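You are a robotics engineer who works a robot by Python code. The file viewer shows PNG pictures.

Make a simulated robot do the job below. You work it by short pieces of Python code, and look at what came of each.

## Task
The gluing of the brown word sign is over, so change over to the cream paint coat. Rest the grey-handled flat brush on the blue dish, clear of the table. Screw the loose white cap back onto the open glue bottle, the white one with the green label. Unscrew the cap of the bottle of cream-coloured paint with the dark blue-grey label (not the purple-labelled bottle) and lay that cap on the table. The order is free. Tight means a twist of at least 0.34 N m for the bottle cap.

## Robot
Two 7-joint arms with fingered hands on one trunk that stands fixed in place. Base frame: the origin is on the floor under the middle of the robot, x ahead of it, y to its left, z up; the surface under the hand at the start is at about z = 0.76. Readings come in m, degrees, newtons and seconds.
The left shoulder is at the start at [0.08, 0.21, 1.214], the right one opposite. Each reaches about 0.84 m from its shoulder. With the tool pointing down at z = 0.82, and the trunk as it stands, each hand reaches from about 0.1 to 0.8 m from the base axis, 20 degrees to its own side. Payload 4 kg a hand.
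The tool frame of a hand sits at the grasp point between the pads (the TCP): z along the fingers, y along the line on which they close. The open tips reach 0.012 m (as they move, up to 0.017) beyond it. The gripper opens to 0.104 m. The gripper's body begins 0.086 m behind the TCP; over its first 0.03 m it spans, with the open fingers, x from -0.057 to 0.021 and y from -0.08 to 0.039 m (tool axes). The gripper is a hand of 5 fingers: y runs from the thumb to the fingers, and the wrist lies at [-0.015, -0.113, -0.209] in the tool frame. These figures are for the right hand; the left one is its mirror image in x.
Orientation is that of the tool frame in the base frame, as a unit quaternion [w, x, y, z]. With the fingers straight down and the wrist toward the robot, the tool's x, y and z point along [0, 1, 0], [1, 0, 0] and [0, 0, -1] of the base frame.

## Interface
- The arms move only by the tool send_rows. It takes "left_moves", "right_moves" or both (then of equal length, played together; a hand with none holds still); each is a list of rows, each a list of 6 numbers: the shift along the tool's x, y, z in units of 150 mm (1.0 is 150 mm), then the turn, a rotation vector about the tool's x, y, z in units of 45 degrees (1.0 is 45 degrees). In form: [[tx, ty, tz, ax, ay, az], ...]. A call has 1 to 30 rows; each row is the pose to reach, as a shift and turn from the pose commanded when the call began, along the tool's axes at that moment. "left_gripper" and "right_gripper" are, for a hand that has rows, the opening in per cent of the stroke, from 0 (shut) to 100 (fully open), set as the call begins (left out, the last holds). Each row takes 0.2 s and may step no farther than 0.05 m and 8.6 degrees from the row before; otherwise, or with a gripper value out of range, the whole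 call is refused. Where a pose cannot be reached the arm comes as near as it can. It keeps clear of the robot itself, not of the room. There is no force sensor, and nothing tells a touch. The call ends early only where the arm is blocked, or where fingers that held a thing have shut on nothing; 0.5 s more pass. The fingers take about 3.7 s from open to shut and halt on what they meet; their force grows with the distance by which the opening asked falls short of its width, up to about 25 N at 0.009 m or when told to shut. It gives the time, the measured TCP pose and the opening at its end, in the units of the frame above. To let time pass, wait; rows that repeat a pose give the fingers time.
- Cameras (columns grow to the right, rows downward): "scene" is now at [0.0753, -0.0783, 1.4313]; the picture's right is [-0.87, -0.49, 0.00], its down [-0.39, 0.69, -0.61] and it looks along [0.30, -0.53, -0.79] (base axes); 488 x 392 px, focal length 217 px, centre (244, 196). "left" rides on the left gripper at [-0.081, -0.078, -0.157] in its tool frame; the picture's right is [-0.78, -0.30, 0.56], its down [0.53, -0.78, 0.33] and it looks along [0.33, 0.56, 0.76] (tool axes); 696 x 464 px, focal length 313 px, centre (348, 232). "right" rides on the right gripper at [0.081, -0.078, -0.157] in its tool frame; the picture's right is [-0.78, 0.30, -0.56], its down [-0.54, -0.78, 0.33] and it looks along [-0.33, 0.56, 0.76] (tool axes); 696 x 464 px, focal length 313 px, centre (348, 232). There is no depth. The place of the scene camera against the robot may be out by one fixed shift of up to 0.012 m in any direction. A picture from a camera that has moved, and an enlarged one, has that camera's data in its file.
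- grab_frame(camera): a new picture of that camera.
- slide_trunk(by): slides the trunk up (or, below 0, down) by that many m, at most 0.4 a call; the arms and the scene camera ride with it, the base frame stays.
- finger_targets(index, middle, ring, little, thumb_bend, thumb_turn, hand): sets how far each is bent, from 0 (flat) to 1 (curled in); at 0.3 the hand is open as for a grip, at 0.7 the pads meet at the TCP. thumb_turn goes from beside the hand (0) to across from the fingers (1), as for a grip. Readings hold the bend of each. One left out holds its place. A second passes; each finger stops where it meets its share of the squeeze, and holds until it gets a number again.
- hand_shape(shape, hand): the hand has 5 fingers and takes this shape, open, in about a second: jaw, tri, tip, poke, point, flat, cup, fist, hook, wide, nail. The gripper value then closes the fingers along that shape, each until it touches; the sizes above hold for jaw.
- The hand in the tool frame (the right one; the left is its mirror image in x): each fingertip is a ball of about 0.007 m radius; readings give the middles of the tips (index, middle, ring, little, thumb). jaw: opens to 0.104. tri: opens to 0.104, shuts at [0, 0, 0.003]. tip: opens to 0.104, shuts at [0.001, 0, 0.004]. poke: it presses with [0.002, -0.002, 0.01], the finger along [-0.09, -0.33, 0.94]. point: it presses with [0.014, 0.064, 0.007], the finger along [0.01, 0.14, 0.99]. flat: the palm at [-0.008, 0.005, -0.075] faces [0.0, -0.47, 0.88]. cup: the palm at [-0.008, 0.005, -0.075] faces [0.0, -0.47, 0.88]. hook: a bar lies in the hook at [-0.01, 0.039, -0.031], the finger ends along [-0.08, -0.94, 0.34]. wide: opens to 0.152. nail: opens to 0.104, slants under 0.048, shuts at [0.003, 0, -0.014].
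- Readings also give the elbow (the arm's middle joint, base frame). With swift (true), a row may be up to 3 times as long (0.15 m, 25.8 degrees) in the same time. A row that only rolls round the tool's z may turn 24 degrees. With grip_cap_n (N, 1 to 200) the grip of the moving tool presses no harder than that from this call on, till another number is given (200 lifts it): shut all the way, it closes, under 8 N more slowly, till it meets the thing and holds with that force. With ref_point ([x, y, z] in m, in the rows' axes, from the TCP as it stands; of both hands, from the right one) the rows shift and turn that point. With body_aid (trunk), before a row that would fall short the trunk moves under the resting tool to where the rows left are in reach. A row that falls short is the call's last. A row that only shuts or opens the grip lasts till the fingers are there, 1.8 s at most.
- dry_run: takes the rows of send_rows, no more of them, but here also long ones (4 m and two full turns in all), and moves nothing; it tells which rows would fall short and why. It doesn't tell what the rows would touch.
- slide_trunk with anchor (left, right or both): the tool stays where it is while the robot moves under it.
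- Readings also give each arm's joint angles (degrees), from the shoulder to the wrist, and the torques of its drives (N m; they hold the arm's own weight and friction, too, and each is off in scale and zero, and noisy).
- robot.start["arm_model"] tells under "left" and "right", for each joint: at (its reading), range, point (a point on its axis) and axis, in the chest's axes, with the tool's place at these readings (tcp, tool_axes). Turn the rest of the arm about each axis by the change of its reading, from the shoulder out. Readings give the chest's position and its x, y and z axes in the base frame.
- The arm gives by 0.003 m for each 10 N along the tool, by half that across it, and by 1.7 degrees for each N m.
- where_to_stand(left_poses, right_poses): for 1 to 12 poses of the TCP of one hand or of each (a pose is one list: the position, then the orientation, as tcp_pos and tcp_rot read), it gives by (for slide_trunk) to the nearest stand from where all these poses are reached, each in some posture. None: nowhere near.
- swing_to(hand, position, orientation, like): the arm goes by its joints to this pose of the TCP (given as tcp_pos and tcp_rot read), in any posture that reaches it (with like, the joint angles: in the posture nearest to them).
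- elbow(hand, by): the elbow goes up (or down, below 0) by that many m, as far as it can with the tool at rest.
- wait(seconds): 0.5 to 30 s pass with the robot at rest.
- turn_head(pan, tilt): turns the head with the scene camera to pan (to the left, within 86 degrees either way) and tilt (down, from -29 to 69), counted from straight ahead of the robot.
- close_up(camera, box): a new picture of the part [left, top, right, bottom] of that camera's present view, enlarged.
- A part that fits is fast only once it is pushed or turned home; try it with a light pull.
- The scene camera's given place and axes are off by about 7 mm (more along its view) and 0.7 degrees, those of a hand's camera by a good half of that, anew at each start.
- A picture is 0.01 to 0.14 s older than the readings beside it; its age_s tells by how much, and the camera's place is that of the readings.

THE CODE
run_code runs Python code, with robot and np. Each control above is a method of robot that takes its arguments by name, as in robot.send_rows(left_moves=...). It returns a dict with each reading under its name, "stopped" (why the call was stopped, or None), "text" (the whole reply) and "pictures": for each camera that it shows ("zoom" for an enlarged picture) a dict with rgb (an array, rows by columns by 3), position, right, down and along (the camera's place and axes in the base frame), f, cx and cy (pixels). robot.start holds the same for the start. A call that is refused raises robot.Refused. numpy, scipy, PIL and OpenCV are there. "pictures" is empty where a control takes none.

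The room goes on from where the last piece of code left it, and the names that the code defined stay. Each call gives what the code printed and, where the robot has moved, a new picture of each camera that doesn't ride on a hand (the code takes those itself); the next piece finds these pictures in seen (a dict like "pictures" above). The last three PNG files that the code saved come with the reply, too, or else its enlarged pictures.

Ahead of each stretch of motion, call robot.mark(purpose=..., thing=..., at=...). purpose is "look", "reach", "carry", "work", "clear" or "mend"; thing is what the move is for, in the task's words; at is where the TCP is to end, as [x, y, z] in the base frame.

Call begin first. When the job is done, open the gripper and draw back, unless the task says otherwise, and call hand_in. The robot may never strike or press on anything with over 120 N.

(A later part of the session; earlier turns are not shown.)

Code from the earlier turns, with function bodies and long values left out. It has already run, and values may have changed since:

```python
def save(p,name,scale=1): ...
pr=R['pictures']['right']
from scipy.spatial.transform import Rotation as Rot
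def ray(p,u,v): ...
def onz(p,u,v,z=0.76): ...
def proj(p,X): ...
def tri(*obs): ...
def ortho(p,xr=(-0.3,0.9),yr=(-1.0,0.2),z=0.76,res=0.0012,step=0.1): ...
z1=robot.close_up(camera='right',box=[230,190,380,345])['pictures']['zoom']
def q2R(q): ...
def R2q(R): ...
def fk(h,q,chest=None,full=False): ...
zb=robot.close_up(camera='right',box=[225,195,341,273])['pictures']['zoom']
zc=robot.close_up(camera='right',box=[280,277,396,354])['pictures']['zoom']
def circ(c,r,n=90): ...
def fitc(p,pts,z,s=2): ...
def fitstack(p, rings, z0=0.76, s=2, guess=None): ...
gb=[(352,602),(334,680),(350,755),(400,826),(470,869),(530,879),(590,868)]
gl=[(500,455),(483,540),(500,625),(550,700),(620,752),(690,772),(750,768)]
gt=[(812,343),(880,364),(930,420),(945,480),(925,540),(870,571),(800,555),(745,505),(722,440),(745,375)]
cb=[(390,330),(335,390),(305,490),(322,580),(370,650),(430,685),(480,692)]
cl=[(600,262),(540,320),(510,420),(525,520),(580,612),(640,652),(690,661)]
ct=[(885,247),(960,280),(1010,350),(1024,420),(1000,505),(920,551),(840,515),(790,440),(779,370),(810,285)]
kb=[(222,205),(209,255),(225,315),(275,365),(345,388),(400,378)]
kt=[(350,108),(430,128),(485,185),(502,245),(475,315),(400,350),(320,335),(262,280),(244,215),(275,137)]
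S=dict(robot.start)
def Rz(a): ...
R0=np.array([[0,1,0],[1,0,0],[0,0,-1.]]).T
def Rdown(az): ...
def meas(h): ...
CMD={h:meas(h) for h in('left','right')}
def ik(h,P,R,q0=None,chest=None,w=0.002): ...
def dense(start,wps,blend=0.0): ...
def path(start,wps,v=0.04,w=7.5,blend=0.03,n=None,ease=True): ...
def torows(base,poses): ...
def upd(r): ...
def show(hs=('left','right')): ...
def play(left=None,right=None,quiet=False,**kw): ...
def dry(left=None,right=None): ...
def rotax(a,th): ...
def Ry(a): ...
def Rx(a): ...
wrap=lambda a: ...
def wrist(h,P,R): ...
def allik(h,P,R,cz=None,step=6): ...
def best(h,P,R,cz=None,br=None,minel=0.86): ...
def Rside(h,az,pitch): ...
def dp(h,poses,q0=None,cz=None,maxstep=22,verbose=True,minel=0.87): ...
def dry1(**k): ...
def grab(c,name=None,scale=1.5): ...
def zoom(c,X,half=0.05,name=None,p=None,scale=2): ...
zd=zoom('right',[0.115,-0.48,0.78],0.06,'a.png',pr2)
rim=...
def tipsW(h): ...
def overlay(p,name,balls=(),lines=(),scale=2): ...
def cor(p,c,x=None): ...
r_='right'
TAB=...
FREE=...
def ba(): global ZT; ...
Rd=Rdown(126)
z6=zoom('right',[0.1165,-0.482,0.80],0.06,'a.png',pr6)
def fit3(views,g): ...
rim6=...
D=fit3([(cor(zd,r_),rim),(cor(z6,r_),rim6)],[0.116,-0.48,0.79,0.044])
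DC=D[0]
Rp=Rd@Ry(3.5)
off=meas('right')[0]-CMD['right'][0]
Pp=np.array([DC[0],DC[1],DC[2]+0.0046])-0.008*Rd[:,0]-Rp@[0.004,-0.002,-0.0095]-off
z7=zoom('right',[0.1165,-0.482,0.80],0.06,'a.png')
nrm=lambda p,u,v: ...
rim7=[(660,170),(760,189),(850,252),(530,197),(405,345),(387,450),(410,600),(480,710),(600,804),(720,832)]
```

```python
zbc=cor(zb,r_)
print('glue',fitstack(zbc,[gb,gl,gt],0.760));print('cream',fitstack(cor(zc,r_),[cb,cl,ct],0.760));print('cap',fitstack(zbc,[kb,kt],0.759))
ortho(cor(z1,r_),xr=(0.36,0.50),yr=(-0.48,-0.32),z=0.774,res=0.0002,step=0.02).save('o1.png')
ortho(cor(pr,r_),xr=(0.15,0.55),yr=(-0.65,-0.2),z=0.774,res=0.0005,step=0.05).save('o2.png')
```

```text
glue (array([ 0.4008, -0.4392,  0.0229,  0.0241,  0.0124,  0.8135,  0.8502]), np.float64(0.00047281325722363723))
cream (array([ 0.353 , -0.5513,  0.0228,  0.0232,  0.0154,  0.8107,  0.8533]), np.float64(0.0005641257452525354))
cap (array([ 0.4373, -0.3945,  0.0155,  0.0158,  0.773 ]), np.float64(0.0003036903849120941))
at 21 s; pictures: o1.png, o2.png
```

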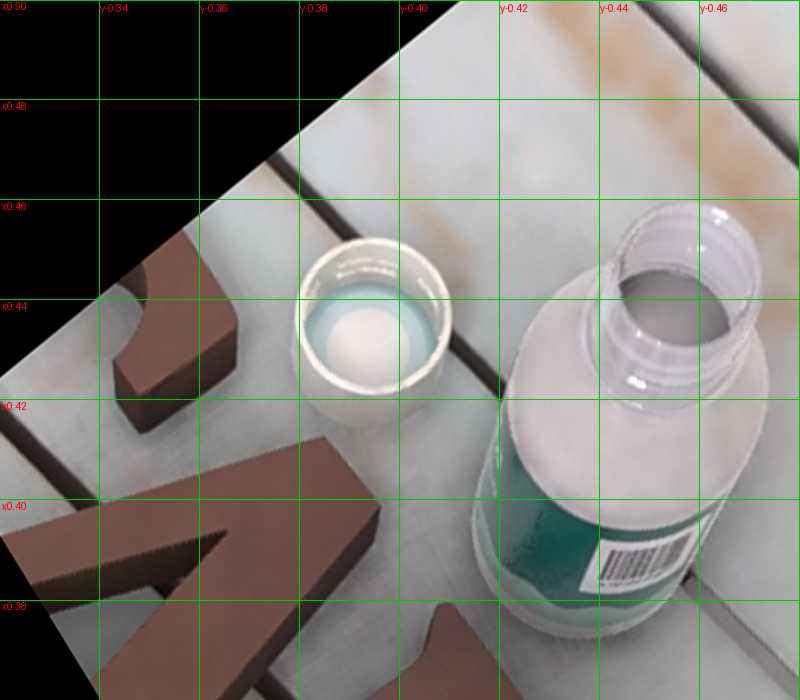

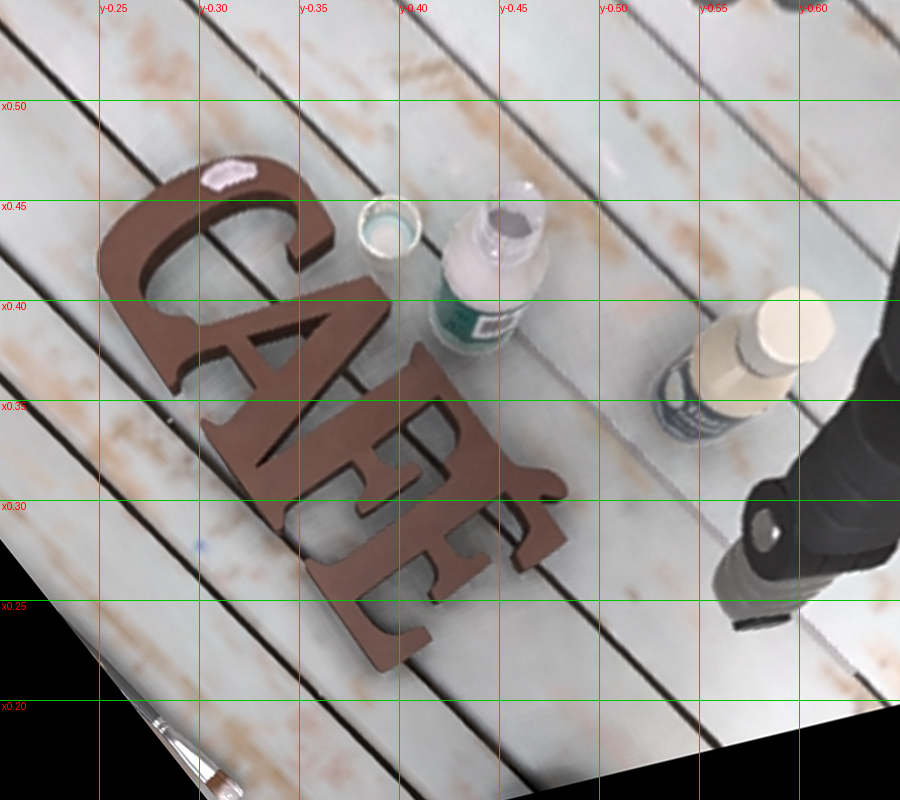

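```python
CAP=np.array([0.4373,-0.3945,0.767]);GB=np.array([0.4008,-0.4392,0.759]);CB=np.array([0.353,-0.5513,0.759]);WK=np.array([0.42,-0.15,0.759])
up=lambda z:np.array([0,0,z])
Rc=Rdown(125)
o=dp('right',path(CMD['right'],[([0.25,-0.39,0.89],Rc),(CAP+up(0.12),Rc),(CAP+up(0.01),Rc),(CAP+up(0.12),Rc)]));qa=o[-1][0]
ang=lambda A,B:np.degrees(Rot.from_matrix(A@B.T).magnitude())
def HO(az,el,roll):
    Rr=Rside('right',az,-el)@Rz(roll);Rl=Rside('left',az-180,el)@Rz(-90-roll+180);return Rr,Rl
for H,az,el,roll in(([0.45,-0.10,1.02],100,0,-45),([0.45,-0.10,1.02],100,0,-90),([0.45,-0.10,1.02],100,0,0),([0.45,-0.10,1.02],100,15,-45),([0.45,-0.10,1.02],100,20,0)):
    Rr,Rl=HO(az,el,roll);print('---',az,el,roll,'ydot',(Rr[:,1]@Rl[:,1]).round(2),'Lcam up',(-Rl[2,0]).round(2),'rot',round(ang(Rc,Rr)),round(ang(Rr,Rside('right',20,25))),round(ang(R0,Rl)),wrist('right',H,Rr),wrist('left',H,Rl))
    o=dp('right',path((CAP+up(0.12),Rc),[(H,Rr)]),qa,verbose=False)
    if o:
        print(o[-1],min(x[2] for x in o))
        o=dp('right',path((H,Rr),[([0.38,-0.3,0.98],Rside('right',60,10)),(GB+[-0.05,-0.02,0.12],Rside('right',20,25)),(GB+up(0.045),Rside('right',20,25))]),o[-1][0],verbose=False)
        if o: print(o[-1],min(x[2] for x in o))
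    o=dp('left',path(CMD['left'],[(H,Rl)]),verbose=False)
    if o: print(o[-1],min(x[2] for x in o))
```

```text
0 [ 100.   98. -130.   91.  122.  -82. -151.] [ 0.01 -0.5   1.26] 7
2 [  92.   99. -125.   94.  127.  -81. -140.] [ 0.05 -0.5   1.26] 15
4 [  80.   98. -122.   88.  131.  -82. -133.] [ 0.11 -0.51  1.26] 25
6 [  67.   95. -120.   72.  135.  -87. -133.] [ 0.18 -0.49  1.24] 27
8 [  54.   89. -121.   51.  137.  -92. -137.] [ 0.24 -0.46  1.21] 23
10 [  50.   79. -123.   40.  134.  -89. -143.] [ 0.26 -0.45  1.16] 24
12 [  53.   89. -121.   50.  137.  -92. -138.] [ 0.24 -0.46  1.21] 23
13 [  54.   91. -120.   52.  137.  -94. -136.] [ 0.24 -0.46  1.22] 21
--- 100 0 -45 ydot 0.0 Lcam up -0.71 rot 109 101 142 [ 0.4179 -0.3181  0.9293] [0.503  0.1218 0.9505]
(array([ 63.408 ,  25.6812, -67.8826,  75.7175, 141.0773, -74.7523, -50.2288]), array([ 0.1174, -0.3298,  0.9303]), np.float64(22.922653433026625)) 4.493532814554484
break at 4 of 18 [ 0.4146 -0.2013  0.9997]
(array([ 23.1137,  58.372 , -96.7302,  59.2836,   7.5994,  78.2505,   8.8068]), array([0.3071, 0.3277, 1.0486]), np.float64(36.74954893981996)) 7.171979607228934
--- 100 0 -90 ydot -0.0 Lcam up -1.0 rot 93 129 173 [ 0.5011 -0.3034  0.9067] [0.5253 0.1257 1.035 ]
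(array([  37.4031,   37.2847,  -54.3827,   50.9339,  155.804 , -103.3959,  -96.4886]), array([ 0.206 , -0.329 ,  0.9582]), np.float64(8.195985884332714)) 1.597941168116506
(array([-12.843 , -25.3758,  47.4621,  91.8614,  90.7614, -16.9732,  -2.4866]), array([-0.0617, -0.2283,  0.9386]), np.float64(29.00790389416661)) 11.83973138989272
(array([  23.4551,   73.9576, -102.9345,   65.0266,   -3.9067,   72.9669,  -19.0335]), array([0.3367, 0.3418, 1.1253]), np.float64(42.03308951819382)) 7.037605763126706
--- 100 0 0 ydot 0.0 Lcam up 0.0 rot 135 83 114 [ 0.3747 -0.3257  1.005 ] [0.4284 0.1086 0.9067]
(array([ 81.4551,  44.1367, -95.3464,  95.3504, 133.7704, -46.8996,   0.2039]), array([ 0.0904, -0.4222,  0.9899]), np.float64(25.544896259530333)) 6.986244450025637
break at 3 of 15 [ 0.408 -0.22   0.996]
(array([ 31.4296,  42.2957, -93.833 ,  69.6654,  15.5822,  62.5608,  35.5686]), array([0.2415, 0.3315, 0.9829]), np.float64(52.43916191306455)) 7.014891269806753
--- 100 15 -45 ydot 0.0 Lcam up -0.68 rot 120 100 137 [ 0.4126 -0.2879  0.8782] [0.5011 0.1325 1.007 ]
no ik at 5 [ 0.4414 -0.2988  0.9302]
(array([ 28.2387,  61.0347, -92.0518,  68.9034,  -7.9016,  65.6834,  26.9343]), array([0.3009, 0.3506, 1.0593]), np.float64(49.316625359942364)) 6.598879746985517
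--- 100 20 0 ydot 0.0 Lcam up 0.0 rot 144 90 102 [ 0.3717 -0.3082  0.9344] [0.4239 0.1344 0.9851]
no ik at 5 [ 0.4408 -0.3131  0.9238]
(array([-23.998 ,  16.1267,  14.9686,  85.0094, 100.1086, -69.0826, -84.9092]), array([0.1359, 0.1776, 0.9104]), np.float64(20.17561822215108)) 8.06720720096412
at 21 s; pictures: none, as the robot has not moved
```

```python
def HO(az,el,roll,s=-1):
    return Rside('right',az,-el)@Rz(roll),Rside('left',az-180,el)@Rz(s*90-roll)
fmt=lambda o:(o[-1][0].round(),o[-1][1].round(2),round(o[-1][2]),round(min(x[2] for x in o)))
for H,az,el,roll,s in(([0.42,-0.10,1.02],90,0,-90,-1),([0.42,-0.10,1.02],90,0,-60,-1),([0.42,-0.12,1.0],90,-10,-70,-1),([0.42,-0.10,1.02],90,0,-45,-1),([0.42,-0.10,1.02],90,10,0,1),([0.42,-0.10,1.02],80,0,0,1),([0.42,-0.10,1.02],90,0,20,1)):
    Rr,Rl=HO(az,el,roll,s);print('---',az,el,roll,s,'ydot',(Rr[:,1]@Rl[:,1]).round(2),'Lcam up',(-Rl[2,0]).round(2),'rot',round(ang(Rc,Rr)),round(ang(Rr,Rside('right',20,25))),round(ang(R0,Rl)),wrist('right',H,Rr),wrist('left',H,Rl))
    o=dp('right',path((CAP+up(0.12),Rc),[(H,Rr)]),qa,verbose=False)
    if o:
        print('R',fmt(o))
        o=dp('right',path((H,Rr),[([0.36,-0.33,0.96],Rside('right',60,20)),(GB+[-0.05,-0.02,0.12],Rside('right',20,25)),(GB+up(0.045),Rside('right',20,25))]),o[-1][0],verbose=False,maxstep=40)
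        if o: print('R2',fmt(o))
    o=dp('left',path(CMD['left'],[(H,Rl)]),verbose=False)
    if o:
        print('L',fmt(o));o=dp('left',path((H,Rl),[(WK+up(0.2),Rdown(10)),(WK+up(0.09),Rdown(10)),(WK+up(0.09),Rdown(-130))]),o[-1][0],verbose=False)
        if o: print('L2',fmt(o))
```

```text
--- 90 0 -90 -1 ydot 0.0 Lcam up 1.0 rot 95 123 90 [ 0.435  -0.3092  0.9067] [0.3067 0.1092 1.005 ]
R (array([ 56.,  27., -65.,  68., 152., -93., -98.]), array([ 0.14, -0.33,  0.93]), 12, 8)
R2 (array([-13., -25.,  47.,  92.,  91., -17.,  -2.]), array([-0.06, -0.23,  0.94]), 29, 13)
L (array([-70.,  -4.,  44., 108.,  65., -30.,  32.]), array([0.05, 0.24, 0.91]), 18, 6)
break at 1 of 34 [ 0.42   -0.1062  1.0124]
--- 90 0 -60 -1 ydot 0.0 Lcam up 0.87 rot 107 102 94 [ 0.3763 -0.3092  0.9144] [0.3144 0.1092 1.0637]
R (array([ 78.,  17., -76.,  82., 139., -78., -66.]), array([ 0.08, -0.29,  0.91]), 22, 8)
R2 (array([-13., -25.,  47.,  92.,  91., -17.,  -2.]), array([-0.06, -0.23,  0.94]), 29, 2)
L (array([-21.,   4.,  -2., 114.,  40., -56.,  79.]), array([0.08, 0.21, 0.9 ]), 17, 5)
L2 (array([-19.,  54., -36.,  49.,  65., -91., -83.]), array([0.3 , 0.14, 1.01]), 24, 7)
--- 90 -10 -70 -1 ydot 0.0 Lcam up 0.93 rot 94 111 101 [ 0.3953 -0.3454  0.9264] [0.3084 0.0903 0.988 ]
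R (array([ 75.,  27., -77.,  78., 142., -82., -77.]), array([ 0.09, -0.34,  0.93]), 22, 10)
R2 (array([-13., -25.,  47.,  92.,  91., -17.,  -2.]), array([-0.06, -0.23,  0.94]), 29, 5)
L (array([ 38.,  -5., -62., 104.,  62., -36.,  48.]), array([0.04, 0.2 , 0.91]), 14, 5)
L2 (array([-12.,  60., -59.,  49.,  84., -83., -80.]), array([0.33, 0.17, 1.04]), 32, 7)
--- 90 0 -45 -1 ydot -0.0 Lcam up 0.71 rot 114 93 98 [ 0.3505 -0.3092  0.9293] [0.3293 0.1092 1.0895]
R (array([  93.,   27., -100.,   89.,  149.,  -62.,  -60.]), array([ 0.05, -0.35,  0.94]), 14, 8)
break at 2 of 17 [ 0.4022 -0.1681  1.0022]
L (array([-13.,  10.,  -9., 114.,  39., -70.,  95.]), array([0.11, 0.2 , 0.91]), 18, 4)
L2 (array([-11.,  61., -62.,  49.,  87., -82., -80.]), array([0.34, 0.18, 1.05]), 33, 9)
--- 90 10 0 1 ydot 0.0 Lcam up 0.0 rot 145 77 114 [ 0.3067 -0.3034  0.9689] [0.435  0.1257 0.9447]
R (array([  99.,   42., -116.,  104.,  151.,  -36.,  -17.]), array([ 0.03, -0.41,  0.99]), 8, 4)
break at 2 of 15 [ 0.3965 -0.1901  0.9965]
L (array([-20.,  17.,   9.,  76., 114., -79., -93.]), array([0.14, 0.18, 0.91]), 21, 8)
L2 (array([-19.,  54., -36.,  49.,  65., -91., -83.]), array([0.3 , 0.14, 1.01]), 24, 3)
--- 80 0 0 1 ydot 0.0 Lcam up 0.0 rot 149 65 126 [ 0.2721 -0.2863  1.005 ] [0.4711 0.1034 0.9067]
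R (array([ 101.,   51., -123.,  115.,  153.,  -16.,  -23.]), array([ 0.02, -0.44,  1.02]), 6, 6)
break at 1 of 15 [ 0.4058 -0.1544  1.0058]
L (array([-25.,  25.,  16.,  59., 120., -94., -96.]), array([0.18, 0.16, 0.92]), 21, 8)
break at 10 of 40 [ 0.42   -0.1292  0.9843]
--- 90 0 20 1 ydot 0.0 Lcam up 0.34 rot 155 72 109 [ 0.3084 -0.3092  1.0447] [0.3953 0.1092 0.9084]
R (array([  87.,   67., -115.,  113.,  144.,  -20.,   16.]), array([ 0.07, -0.49,  1.09]), 20, 10)
break at 3 of 15 [ 0.3872 -0.2258  0.9872]
L (array([-31.,  10.,  16.,  77., 126., -68., -86.]), array([0.1 , 0.19, 0.91]), 18, 8)
break at 2 of 37 [ 0.42   -0.1082  1.01  ]
at 21 s; pictures: none, as the robot has not moved
```

```python
H=np.array([0.44,-0.11,1.01]);Rr,Rl=HO(90,-5,-62)
rw=[([0.25,-0.39,0.89],Rc),(CAP+up(0.12),Rc),(CAP+up(0.01),Rc),(CAP+up(0.12),Rc),(H,Rr),(H,Rr),(H,Rr),(H,Rr)]
lw=[CMD['left']]*4+[(H+Rr[:,2]*d,Rl) for d in(0.10,0.05,0.025,0.008)]
dry1(left=lw,right=rw)
Rg=Rside('right',20,25)
dry1(right=rw[:5]+[(H-0.05*Rr[:,2],Rr),([0.36,-0.33,0.96],Rside('right',60,20)),(GB+[-0.05,-0.02,0.12],Rg),(GB+up(0.045),Rg),(GB+up(0.09),Rg),(WK+up(0.09),Rside('right',70,25)),(WK+up(0.045),Rside('right',70,25))])
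```

```text
every row is in reach
right hand would fall short: row 8, 9, 10 (row 8: joint 1, 3 at its end (1 is at the shoulder); short by 0.013 m and 28.0 degrees; another posture of the arm reaches the last pose; with body_aid the robot looks for a place from which the rows are in reach)
at 21 s; pictures: scene
```

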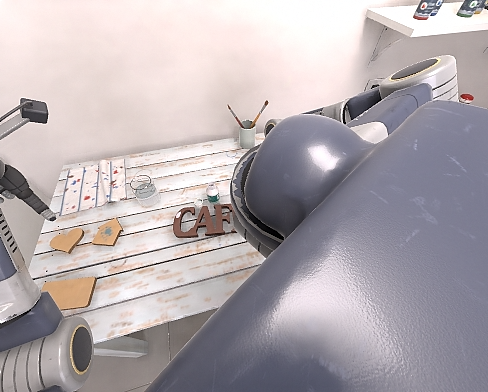

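```python
robot.mark(purpose='reach',thing='loose white cap',at=[0.438,-0.394,0.776])
upd(robot.hand_shape(shape='tip',hand='right'))
play(right=path(CMD['right'],[([0.25,-0.40,0.895],Rc),([0.425,-0.385,0.895],Rc),([0.439,-0.393,0.85],Rc)],v=0.04,blend=0.025),right_gripper=41,grip_cap_n=8)
print(S['right_fingertips'])
pr9=grab('right','r.png');z9=zoom('right',CAP+[-0.01,-0.015,0.02],0.06,None);overlay(cor(z9,r_),'a.png',tipsW('right'),[circ([*CAP[:2],0.7745],0.0156),circ([*GB[:2],0.85],0.0124)])
```

```text
t 24.1 stopped None chest [0.0032, -0.0029, 1.209]
right [ 0.4392 -0.3934  0.8501] err mm [ 0.2 -0.4  0.1] deg [-0.18 -0.18  0.28] w 0.0419 bend [0.53, 0.93, 0.95, 0.96, 0.54, 1.0]
   q [54.9, 83.2, -114.0, 49.6, 127.5, -93.1, -136.0] tau [1.49, 14.44, 2.62, 0.26, 0.54, -0.47, -0.06] elbow [0.2365, -0.4631, 1.18]
[[-0.0003, 0.0275, 0.0039], [-0.009, -0.0038, -0.0472], [-0.025, -0.0075, -0.0544], [-0.0353, -0.0079, -0.0619], [0.0006, -0.0292, 0.003]]
at 24 s; pictures: scene, r.png, a.png
```

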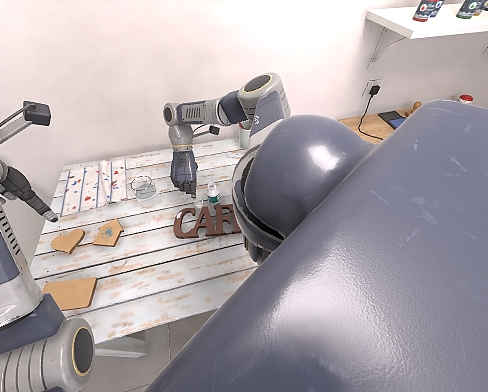

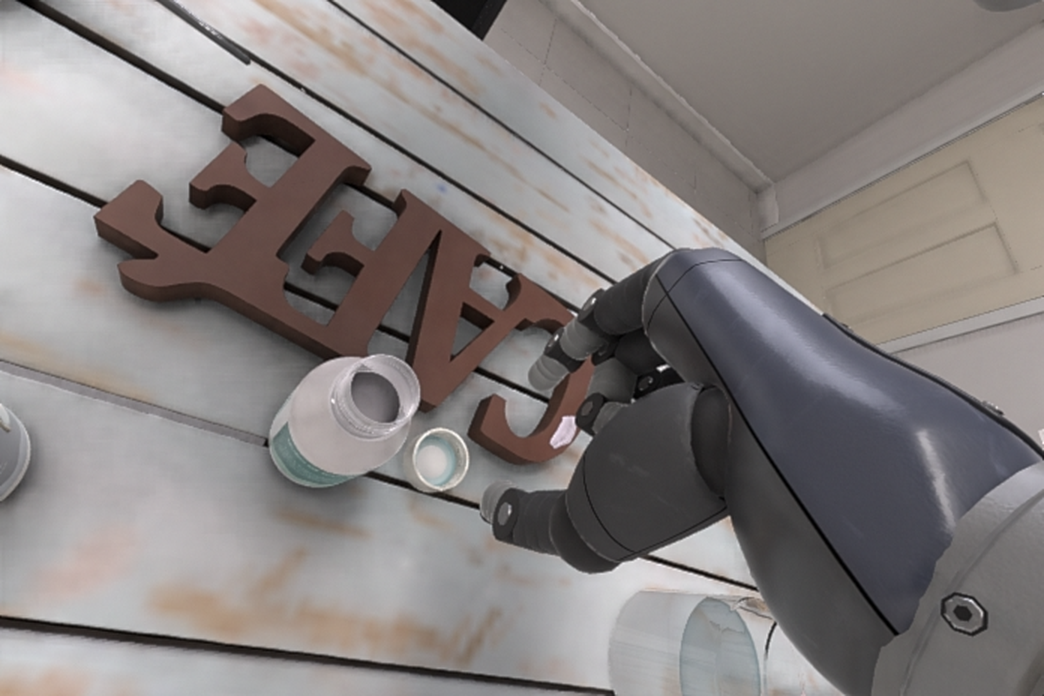

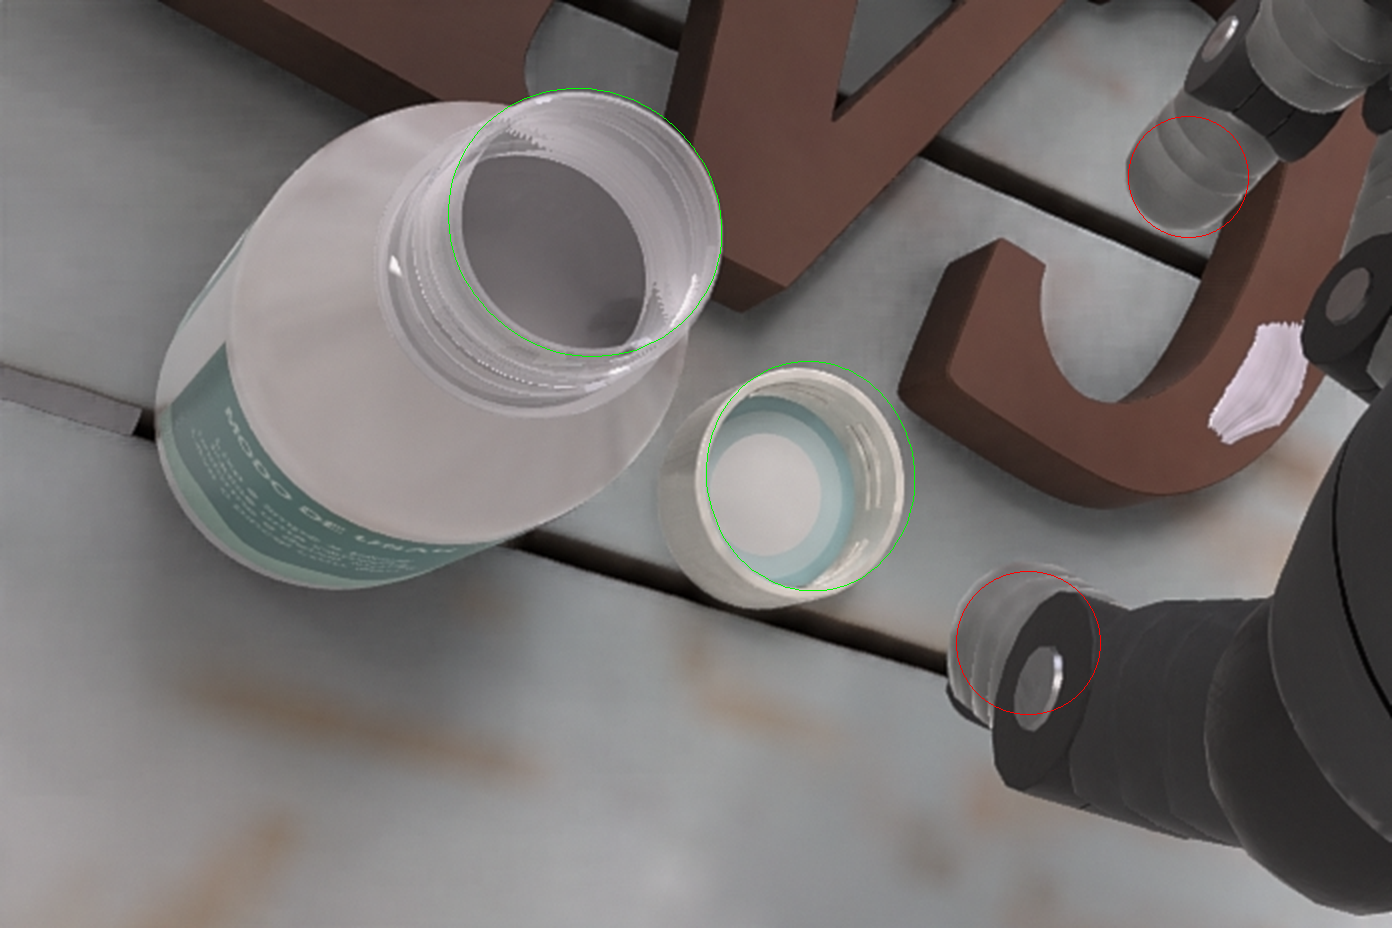

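```python
FREE[6].append((r_,z9,800/2,484/2));FREE[7].append((r_,z9,587/2,224/2));FREE[8].append((r_,z9,786/2,286/2));TAB[1].append((r_,pr9,441/1.5,188/1.5));TAB[0].append((r_,pr9,303/1.5,89/1.5));ba()
zbc=cor(zb,r_)
k9=[(795,367),(860,391),(900,450),(904,500),(880,568),(810,600),(740,570),(700,505),(698,440),(735,387)]
g9=[(580,90),(660,118),(710,180),(722,240),(695,315),(600,358),(510,325),(460,260),(451,195),(490,120)]
c=fit3([(zbc,kt),(cor(z9,r_),k9)],[*CAP,0.016]);print(c);CAP[:2]=c[0][:2]
g=fit3([(zbc,gt),(cor(z9,r_),g9)],[*GB[:2],0.85,0.012]);print(g);GB[:2]=g[0][:2]
print(fitstack(cor(z9,r_),[[(170,345),(155,420),(175,490),(230,555),(330,590),(400,580)],[(226,345),(245,425),(300,492),(370,532),(450,546)],g9],0.7605))
Pc=np.array([CAP[0],CAP[1],0.7725])-Rc@[0,-0.0008,0]
play(right=path(CMD['right'],[(Pc+up(0.04),Rc),(Pc,Rc)],v=0.016,blend=0.01));print(tipsW('right')[[0,4]])
z10=zoom('right',CAP,0.045,'a.png')
```

```text
rms [np.float64(0.47), np.float64(0.61), np.float64(0.41)]
right [-0.0038  0.0029  0.0048 -0.0037 -0.0046 -0.0002] [0.0005 0.0005 0.0007 0.0014 0.0016 0.0016]
left [ 0. -0.  0. -0.  0. -0.] [0.003 0.003 0.003 0.005 0.005 0.005]
scene [ 0.0057  0.0066 -0.0039 -0.0068 -0.0012 -0.0097] [0.0041 0.0048 0.0027 0.0061 0.0053 0.004 ]
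table 0.7582626146479036 0.000964603386639772
(array([ 0.4378, -0.3951,  0.7722,  0.0158]), np.float64(0.0006163007643125509))
(array([ 0.4008, -0.4395,  0.8504,  0.0123]), np.float64(0.0006114603101748869))
(array([ 0.4011, -0.4394,  0.0232,  0.0233,  0.0123,  0.8085,  0.8508]), np.float64(0.0003208560610291674))
t 25.9 stopped None chest [0.0033, -0.0028, 1.2087]
right [ 0.4354 -0.3932  0.7747] err mm [-1.9  1.3  2.2] deg [-0.18 -0.18  0.28] w 0.0419 bend [0.53, 0.93, 0.95, 0.96, 0.54, 1.0]
   q [50.6, 74.4, -117.6, 39.2, 126.3, -88.8, -142.6] tau [1.25, 15.63, 2.08, 0.57, 0.54, -0.56, 0.0] elbow [0.2516, -0.4452, 1.1354]
[[ 0.4198 -0.3706  0.7707]
 [ 0.4518 -0.4174  0.7718]]
at 26 s; pictures: scene, a.png
```

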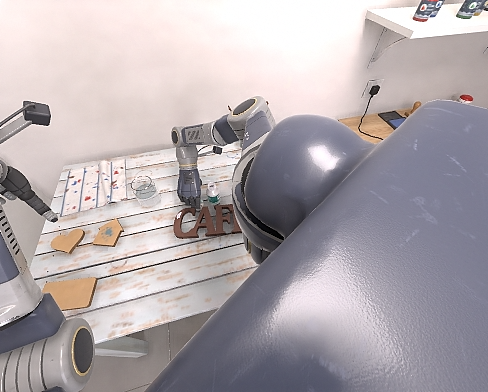

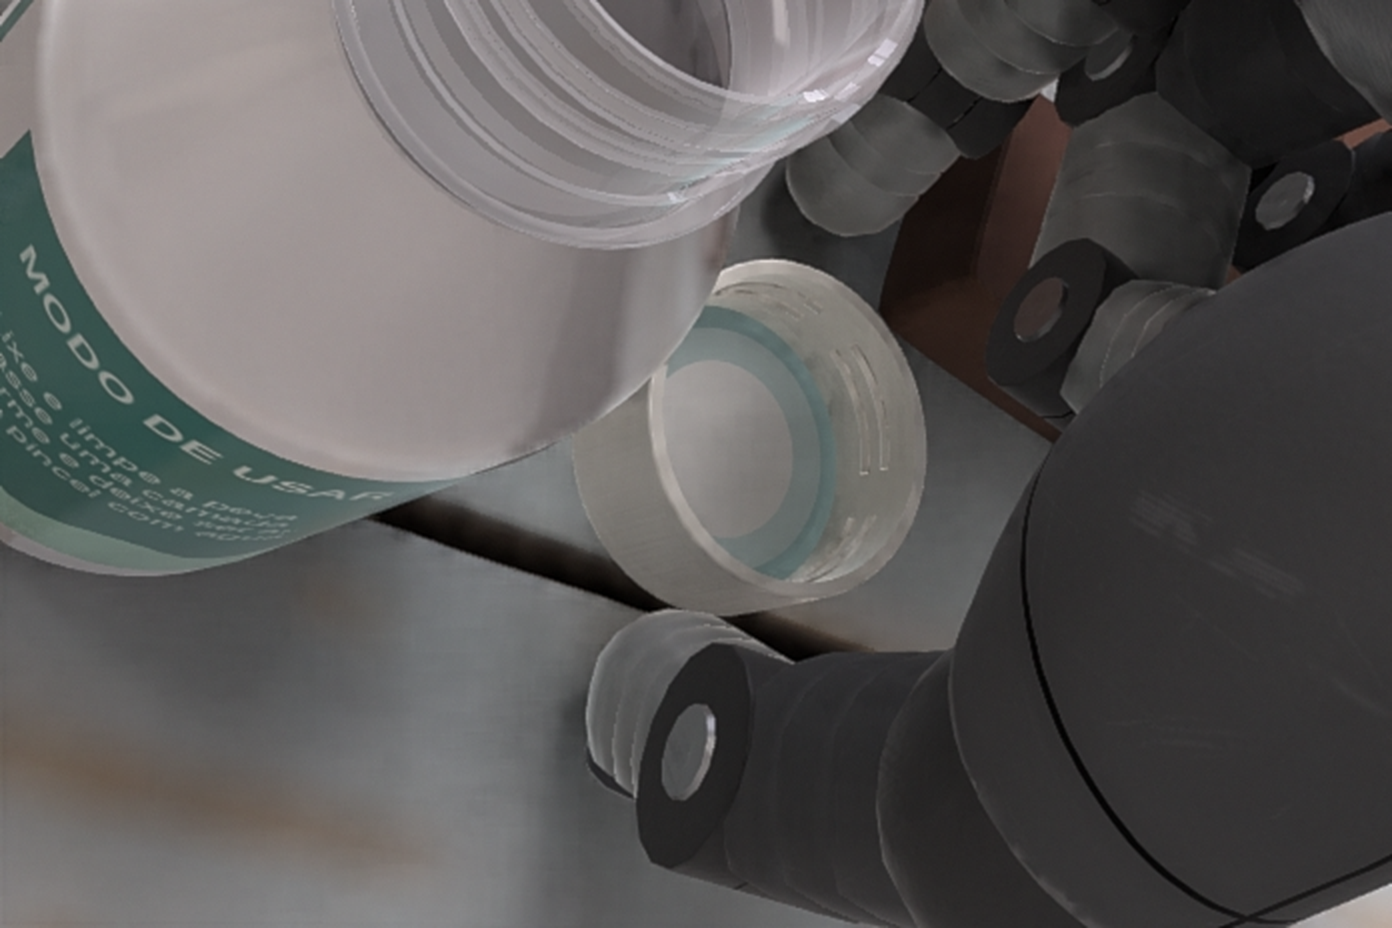

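```python
Pc2=Pc+[0.002,-0.001,-0.0037]
play(right=[(Pc2,Rc)]);print(tipsW('right')[[0,4]])
play(right=[CMD['right']],right_gripper=0,grip_cap_n=8);print(tipsW('right')[[0,4]],S['right_fingertips'])
z10=zoom('right',CAP,0.045,'a.png');m10=meas('right')
```

```text
t 26.4 stopped None chest [0.0029, -0.0025, 1.2088]
right [ 0.4368 -0.3944  0.7719] err mm [-2.5  1.1  3.1] deg [-0.18 -0.18  0.28] w 0.0424 bend [0.53, 0.93, 0.95, 0.96, 0.54, 1.0]
   q [49.8, 73.9, -117.3, 37.4, 126.2, -89.3, -143.4] tau [0.62, 14.27, 2.2, -0.07, 0.48, -0.21, -0.14] elbow [0.2549, -0.4434, 1.1334]
[[ 0.4199 -0.3702  0.768 ]
 [ 0.4532 -0.4186  0.769 ]]
t 28.1 stopped None chest [0.0025, -0.0021, 1.2069]
right [ 0.4384 -0.3949  0.7718] err mm [-0.9  0.6  3. ] deg [ 0.03 -0.11  0.17] w 0.0279 bend [0.58, 0.97, 0.98, 0.99, 0.6, 1.0]
   q [49.7, 73.9, -117.3, 37.2, 126.3, -89.5, -143.4] tau [1.64, 14.89, 1.48, -0.04, 0.12, -0.05, -0.08] elbow [0.2518, -0.4439, 1.1336]
[[ 0.4258 -0.3771  0.7675]
 [ 0.4498 -0.4114  0.769 ]] [[0.0001, 0.0218, 0.0043], [-0.009, -0.0042, -0.0531], [-0.0253, -0.0072, -0.0602], [-0.0361, -0.0078, -0.0656], [0.0002, -0.02, 0.0028]]
at 28 s; pictures: scene, a.png
```

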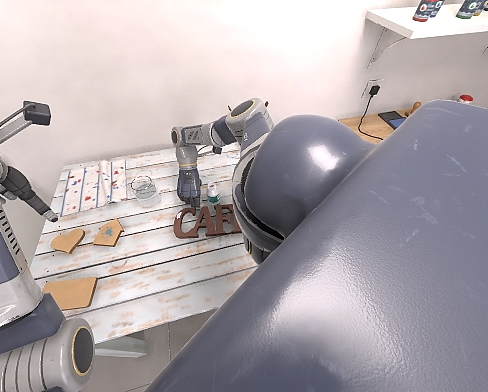

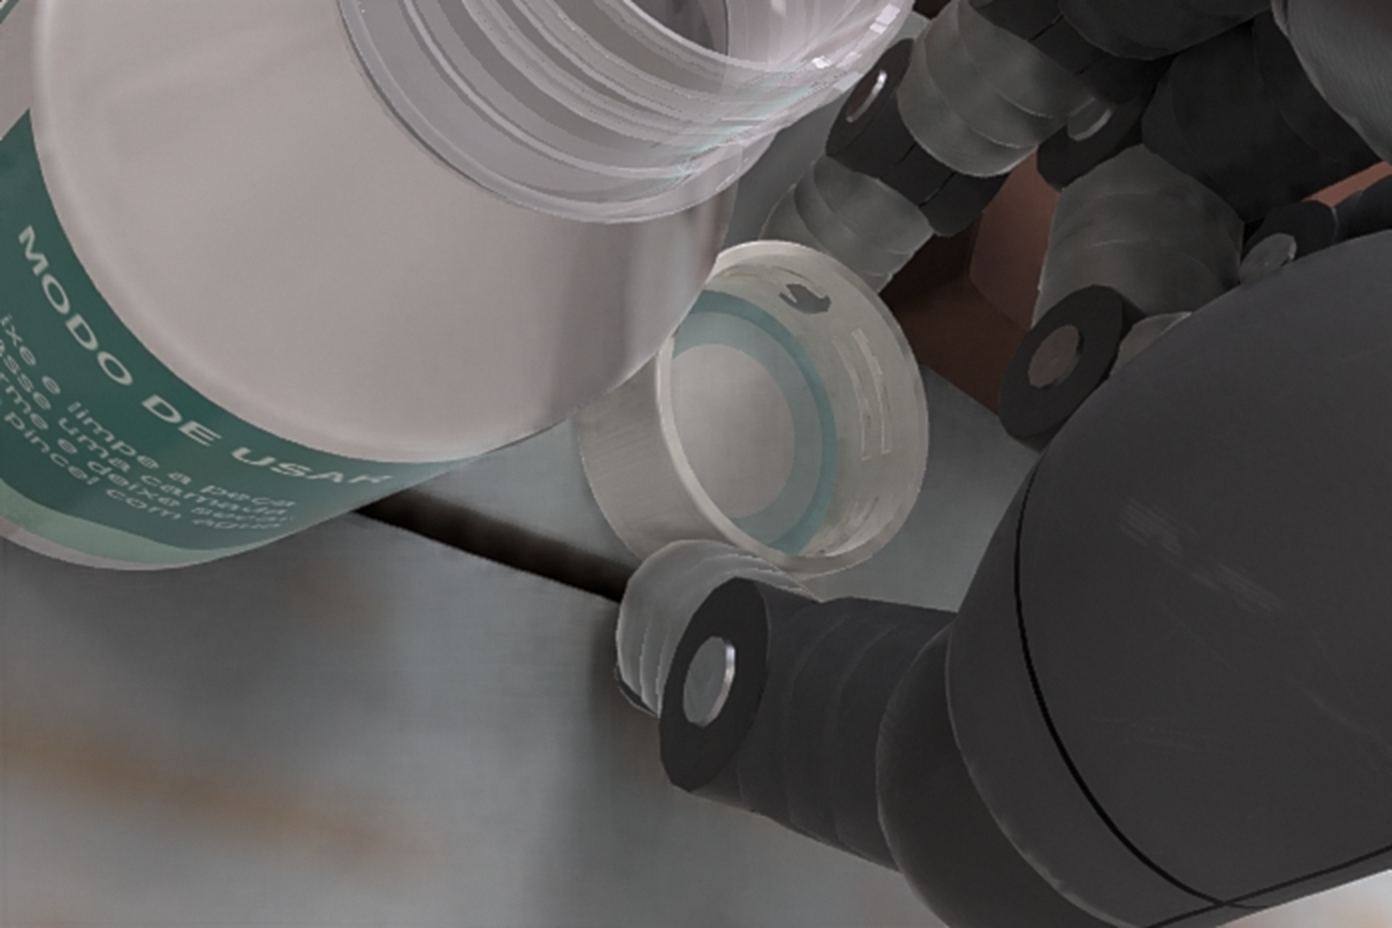

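```python
robot.mark(purpose='carry',thing='loose white cap',at=[float(x) for x in H])
play(right=path(CMD['right'],[(Pc2+up(0.025),Rc),(Pc2+[0.006,0.008,0.05],Rc)],v=0.014,blend=0.008));print(S['right_fingertips'])
z11=zoom('right',meas('right')[0],0.04,'a.png');m11=meas('right')
```

```text
t 29.5 stopped None chest [0.0028, -0.0025, 1.2067]
right [ 0.4443 -0.3869  0.8209] err mm [-1.   0.6  2.1] deg [-0.29 -0.21  0.28] w 0.0281 bend [0.58, 1.0, 1.0, 1.0, 0.6, 1.0]
   q [52.0, 80.3, -116.4, 45.5, 128.3, -90.7, -138.0] tau [0.71, 14.97, 2.67, -0.14, 0.65, -0.68, -0.08] elbow [0.2471, -0.4535, 1.1679]
[[0.0001, 0.0218, 0.0043], [-0.0082, -0.0021, -0.0585], [-0.0241, -0.0055, -0.0665], [-0.0374, -0.0049, -0.0711], [0.0002, -0.02, 0.0028]]
at 30 s; pictures: scene, a.png
```

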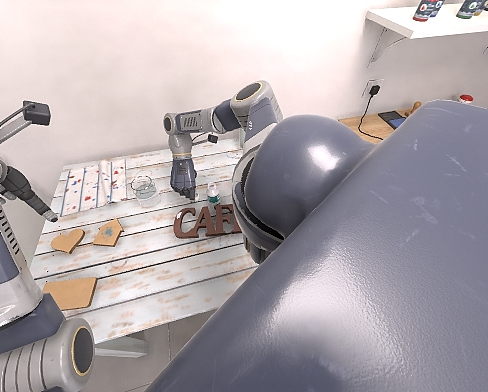

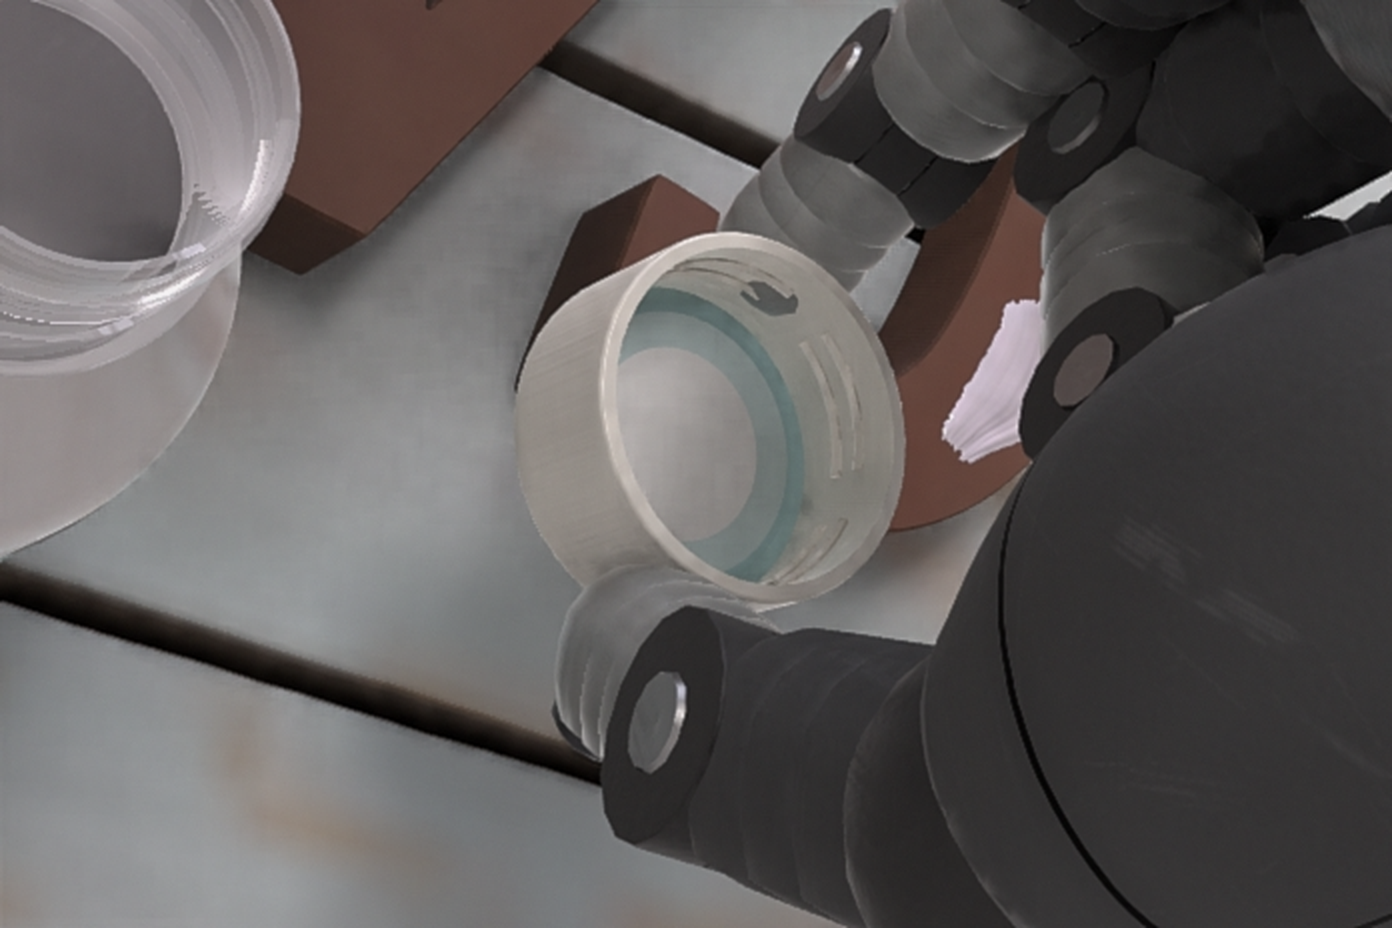

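```python
rp=path(CMD['right'],[([0.452,-0.36,0.89],Rc),(H,Rr)],v=0.035,w=7,blend=0.03)
lp=path(CMD['left'],[(H+Rr[:,2]*0.065,Rl)],n=len(rp))
print(len(rp),min(wrist('right',*x)[2] for x in rp))
import io,contextlib
def ok(**k):
    with contextlib.redirect_stdout(io.StringIO()): r=dry(**k)
    good='every row is in reach' in r['text']
    if not good: print(r['text'])
    return good
assert ok(left=lp,right=rp)
robot.mark(purpose='carry',thing='loose white cap',at=[float(x) for x in H])
upd(robot.hand_shape(shape='tri',hand='left'))
play(left=lp,right=rp,left_gripper=46)
upd(robot.turn_head(pan=-22,tilt=55))
print(S['left_fingertips'])
Cc=meas('right')[0]+meas('right')[1]@[0,0.001,0.006]
pl2=grab('left');za=zoom('left',Cc,0.05,None);overlay(za,'a.png',np.vstack([tipsW('left'),tipsW('right')[[0,4]]]))
zb2=zoom('right',Cc+Rr[:,2]*0.02,0.06,None);overlay(cor(zb2,r_),'b.png',np.vstack([tipsW('left'),tipsW('right')[[0,4]]]))
zc2=zoom('scene',Cc+Rr[:,2]*0.03,0.07,None);overlay(cor(zc2,'scene'),'c.png',np.vstack([tipsW('left'),tipsW('right')[[0,4]]]))
TL,TR=tipsW('left'),tipsW('right')
```

```text
18 0.9215604175343388
t 35.2 stopped None chest [0.0024, -0.0001, 1.2086]
left [ 0.4391 -0.0448  1.0039] err mm [-0.9  0.4 -0.4] deg [ 0.22 -0.22 -0.22] w 0.0475 bend [0.52, 0.52, 0.95, 0.96, 0.51, 1.0]
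   q [-50.8, -0.4, 41.1, 109.8, 59.9, -56.5, 59.1] tau [0.72, 5.11, 0.56, 5.86, 0.87, 0.64, -0.2] elbow [0.0608, 0.2164, 0.9051]
right [ 0.4377 -0.1084  1.0104] err mm [-2.3  1.6  0.4] deg [-0.19  0.03  0.29] w 0.0281 bend [0.58, 1.0, 1.0, 1.0, 0.59, 1.0]
   q [71.3, 22.2, -71.6, 78.0, 140.0, -78.4, -69.6] tau [1.04, 6.49, 1.47, 6.25, 1.12, -0.22, -0.06] elbow [0.0981, -0.3187, 0.9278]
[[-0.0084, 0.0312, 0.0041], [0.007, 0.0309, 0.0038], [0.0254, -0.0072, -0.0545], [0.0355, -0.009, -0.0621], [0.0005, -0.0308, 0.0032]]
at 37 s; pictures: scene, a.png, b.png, c.png
```

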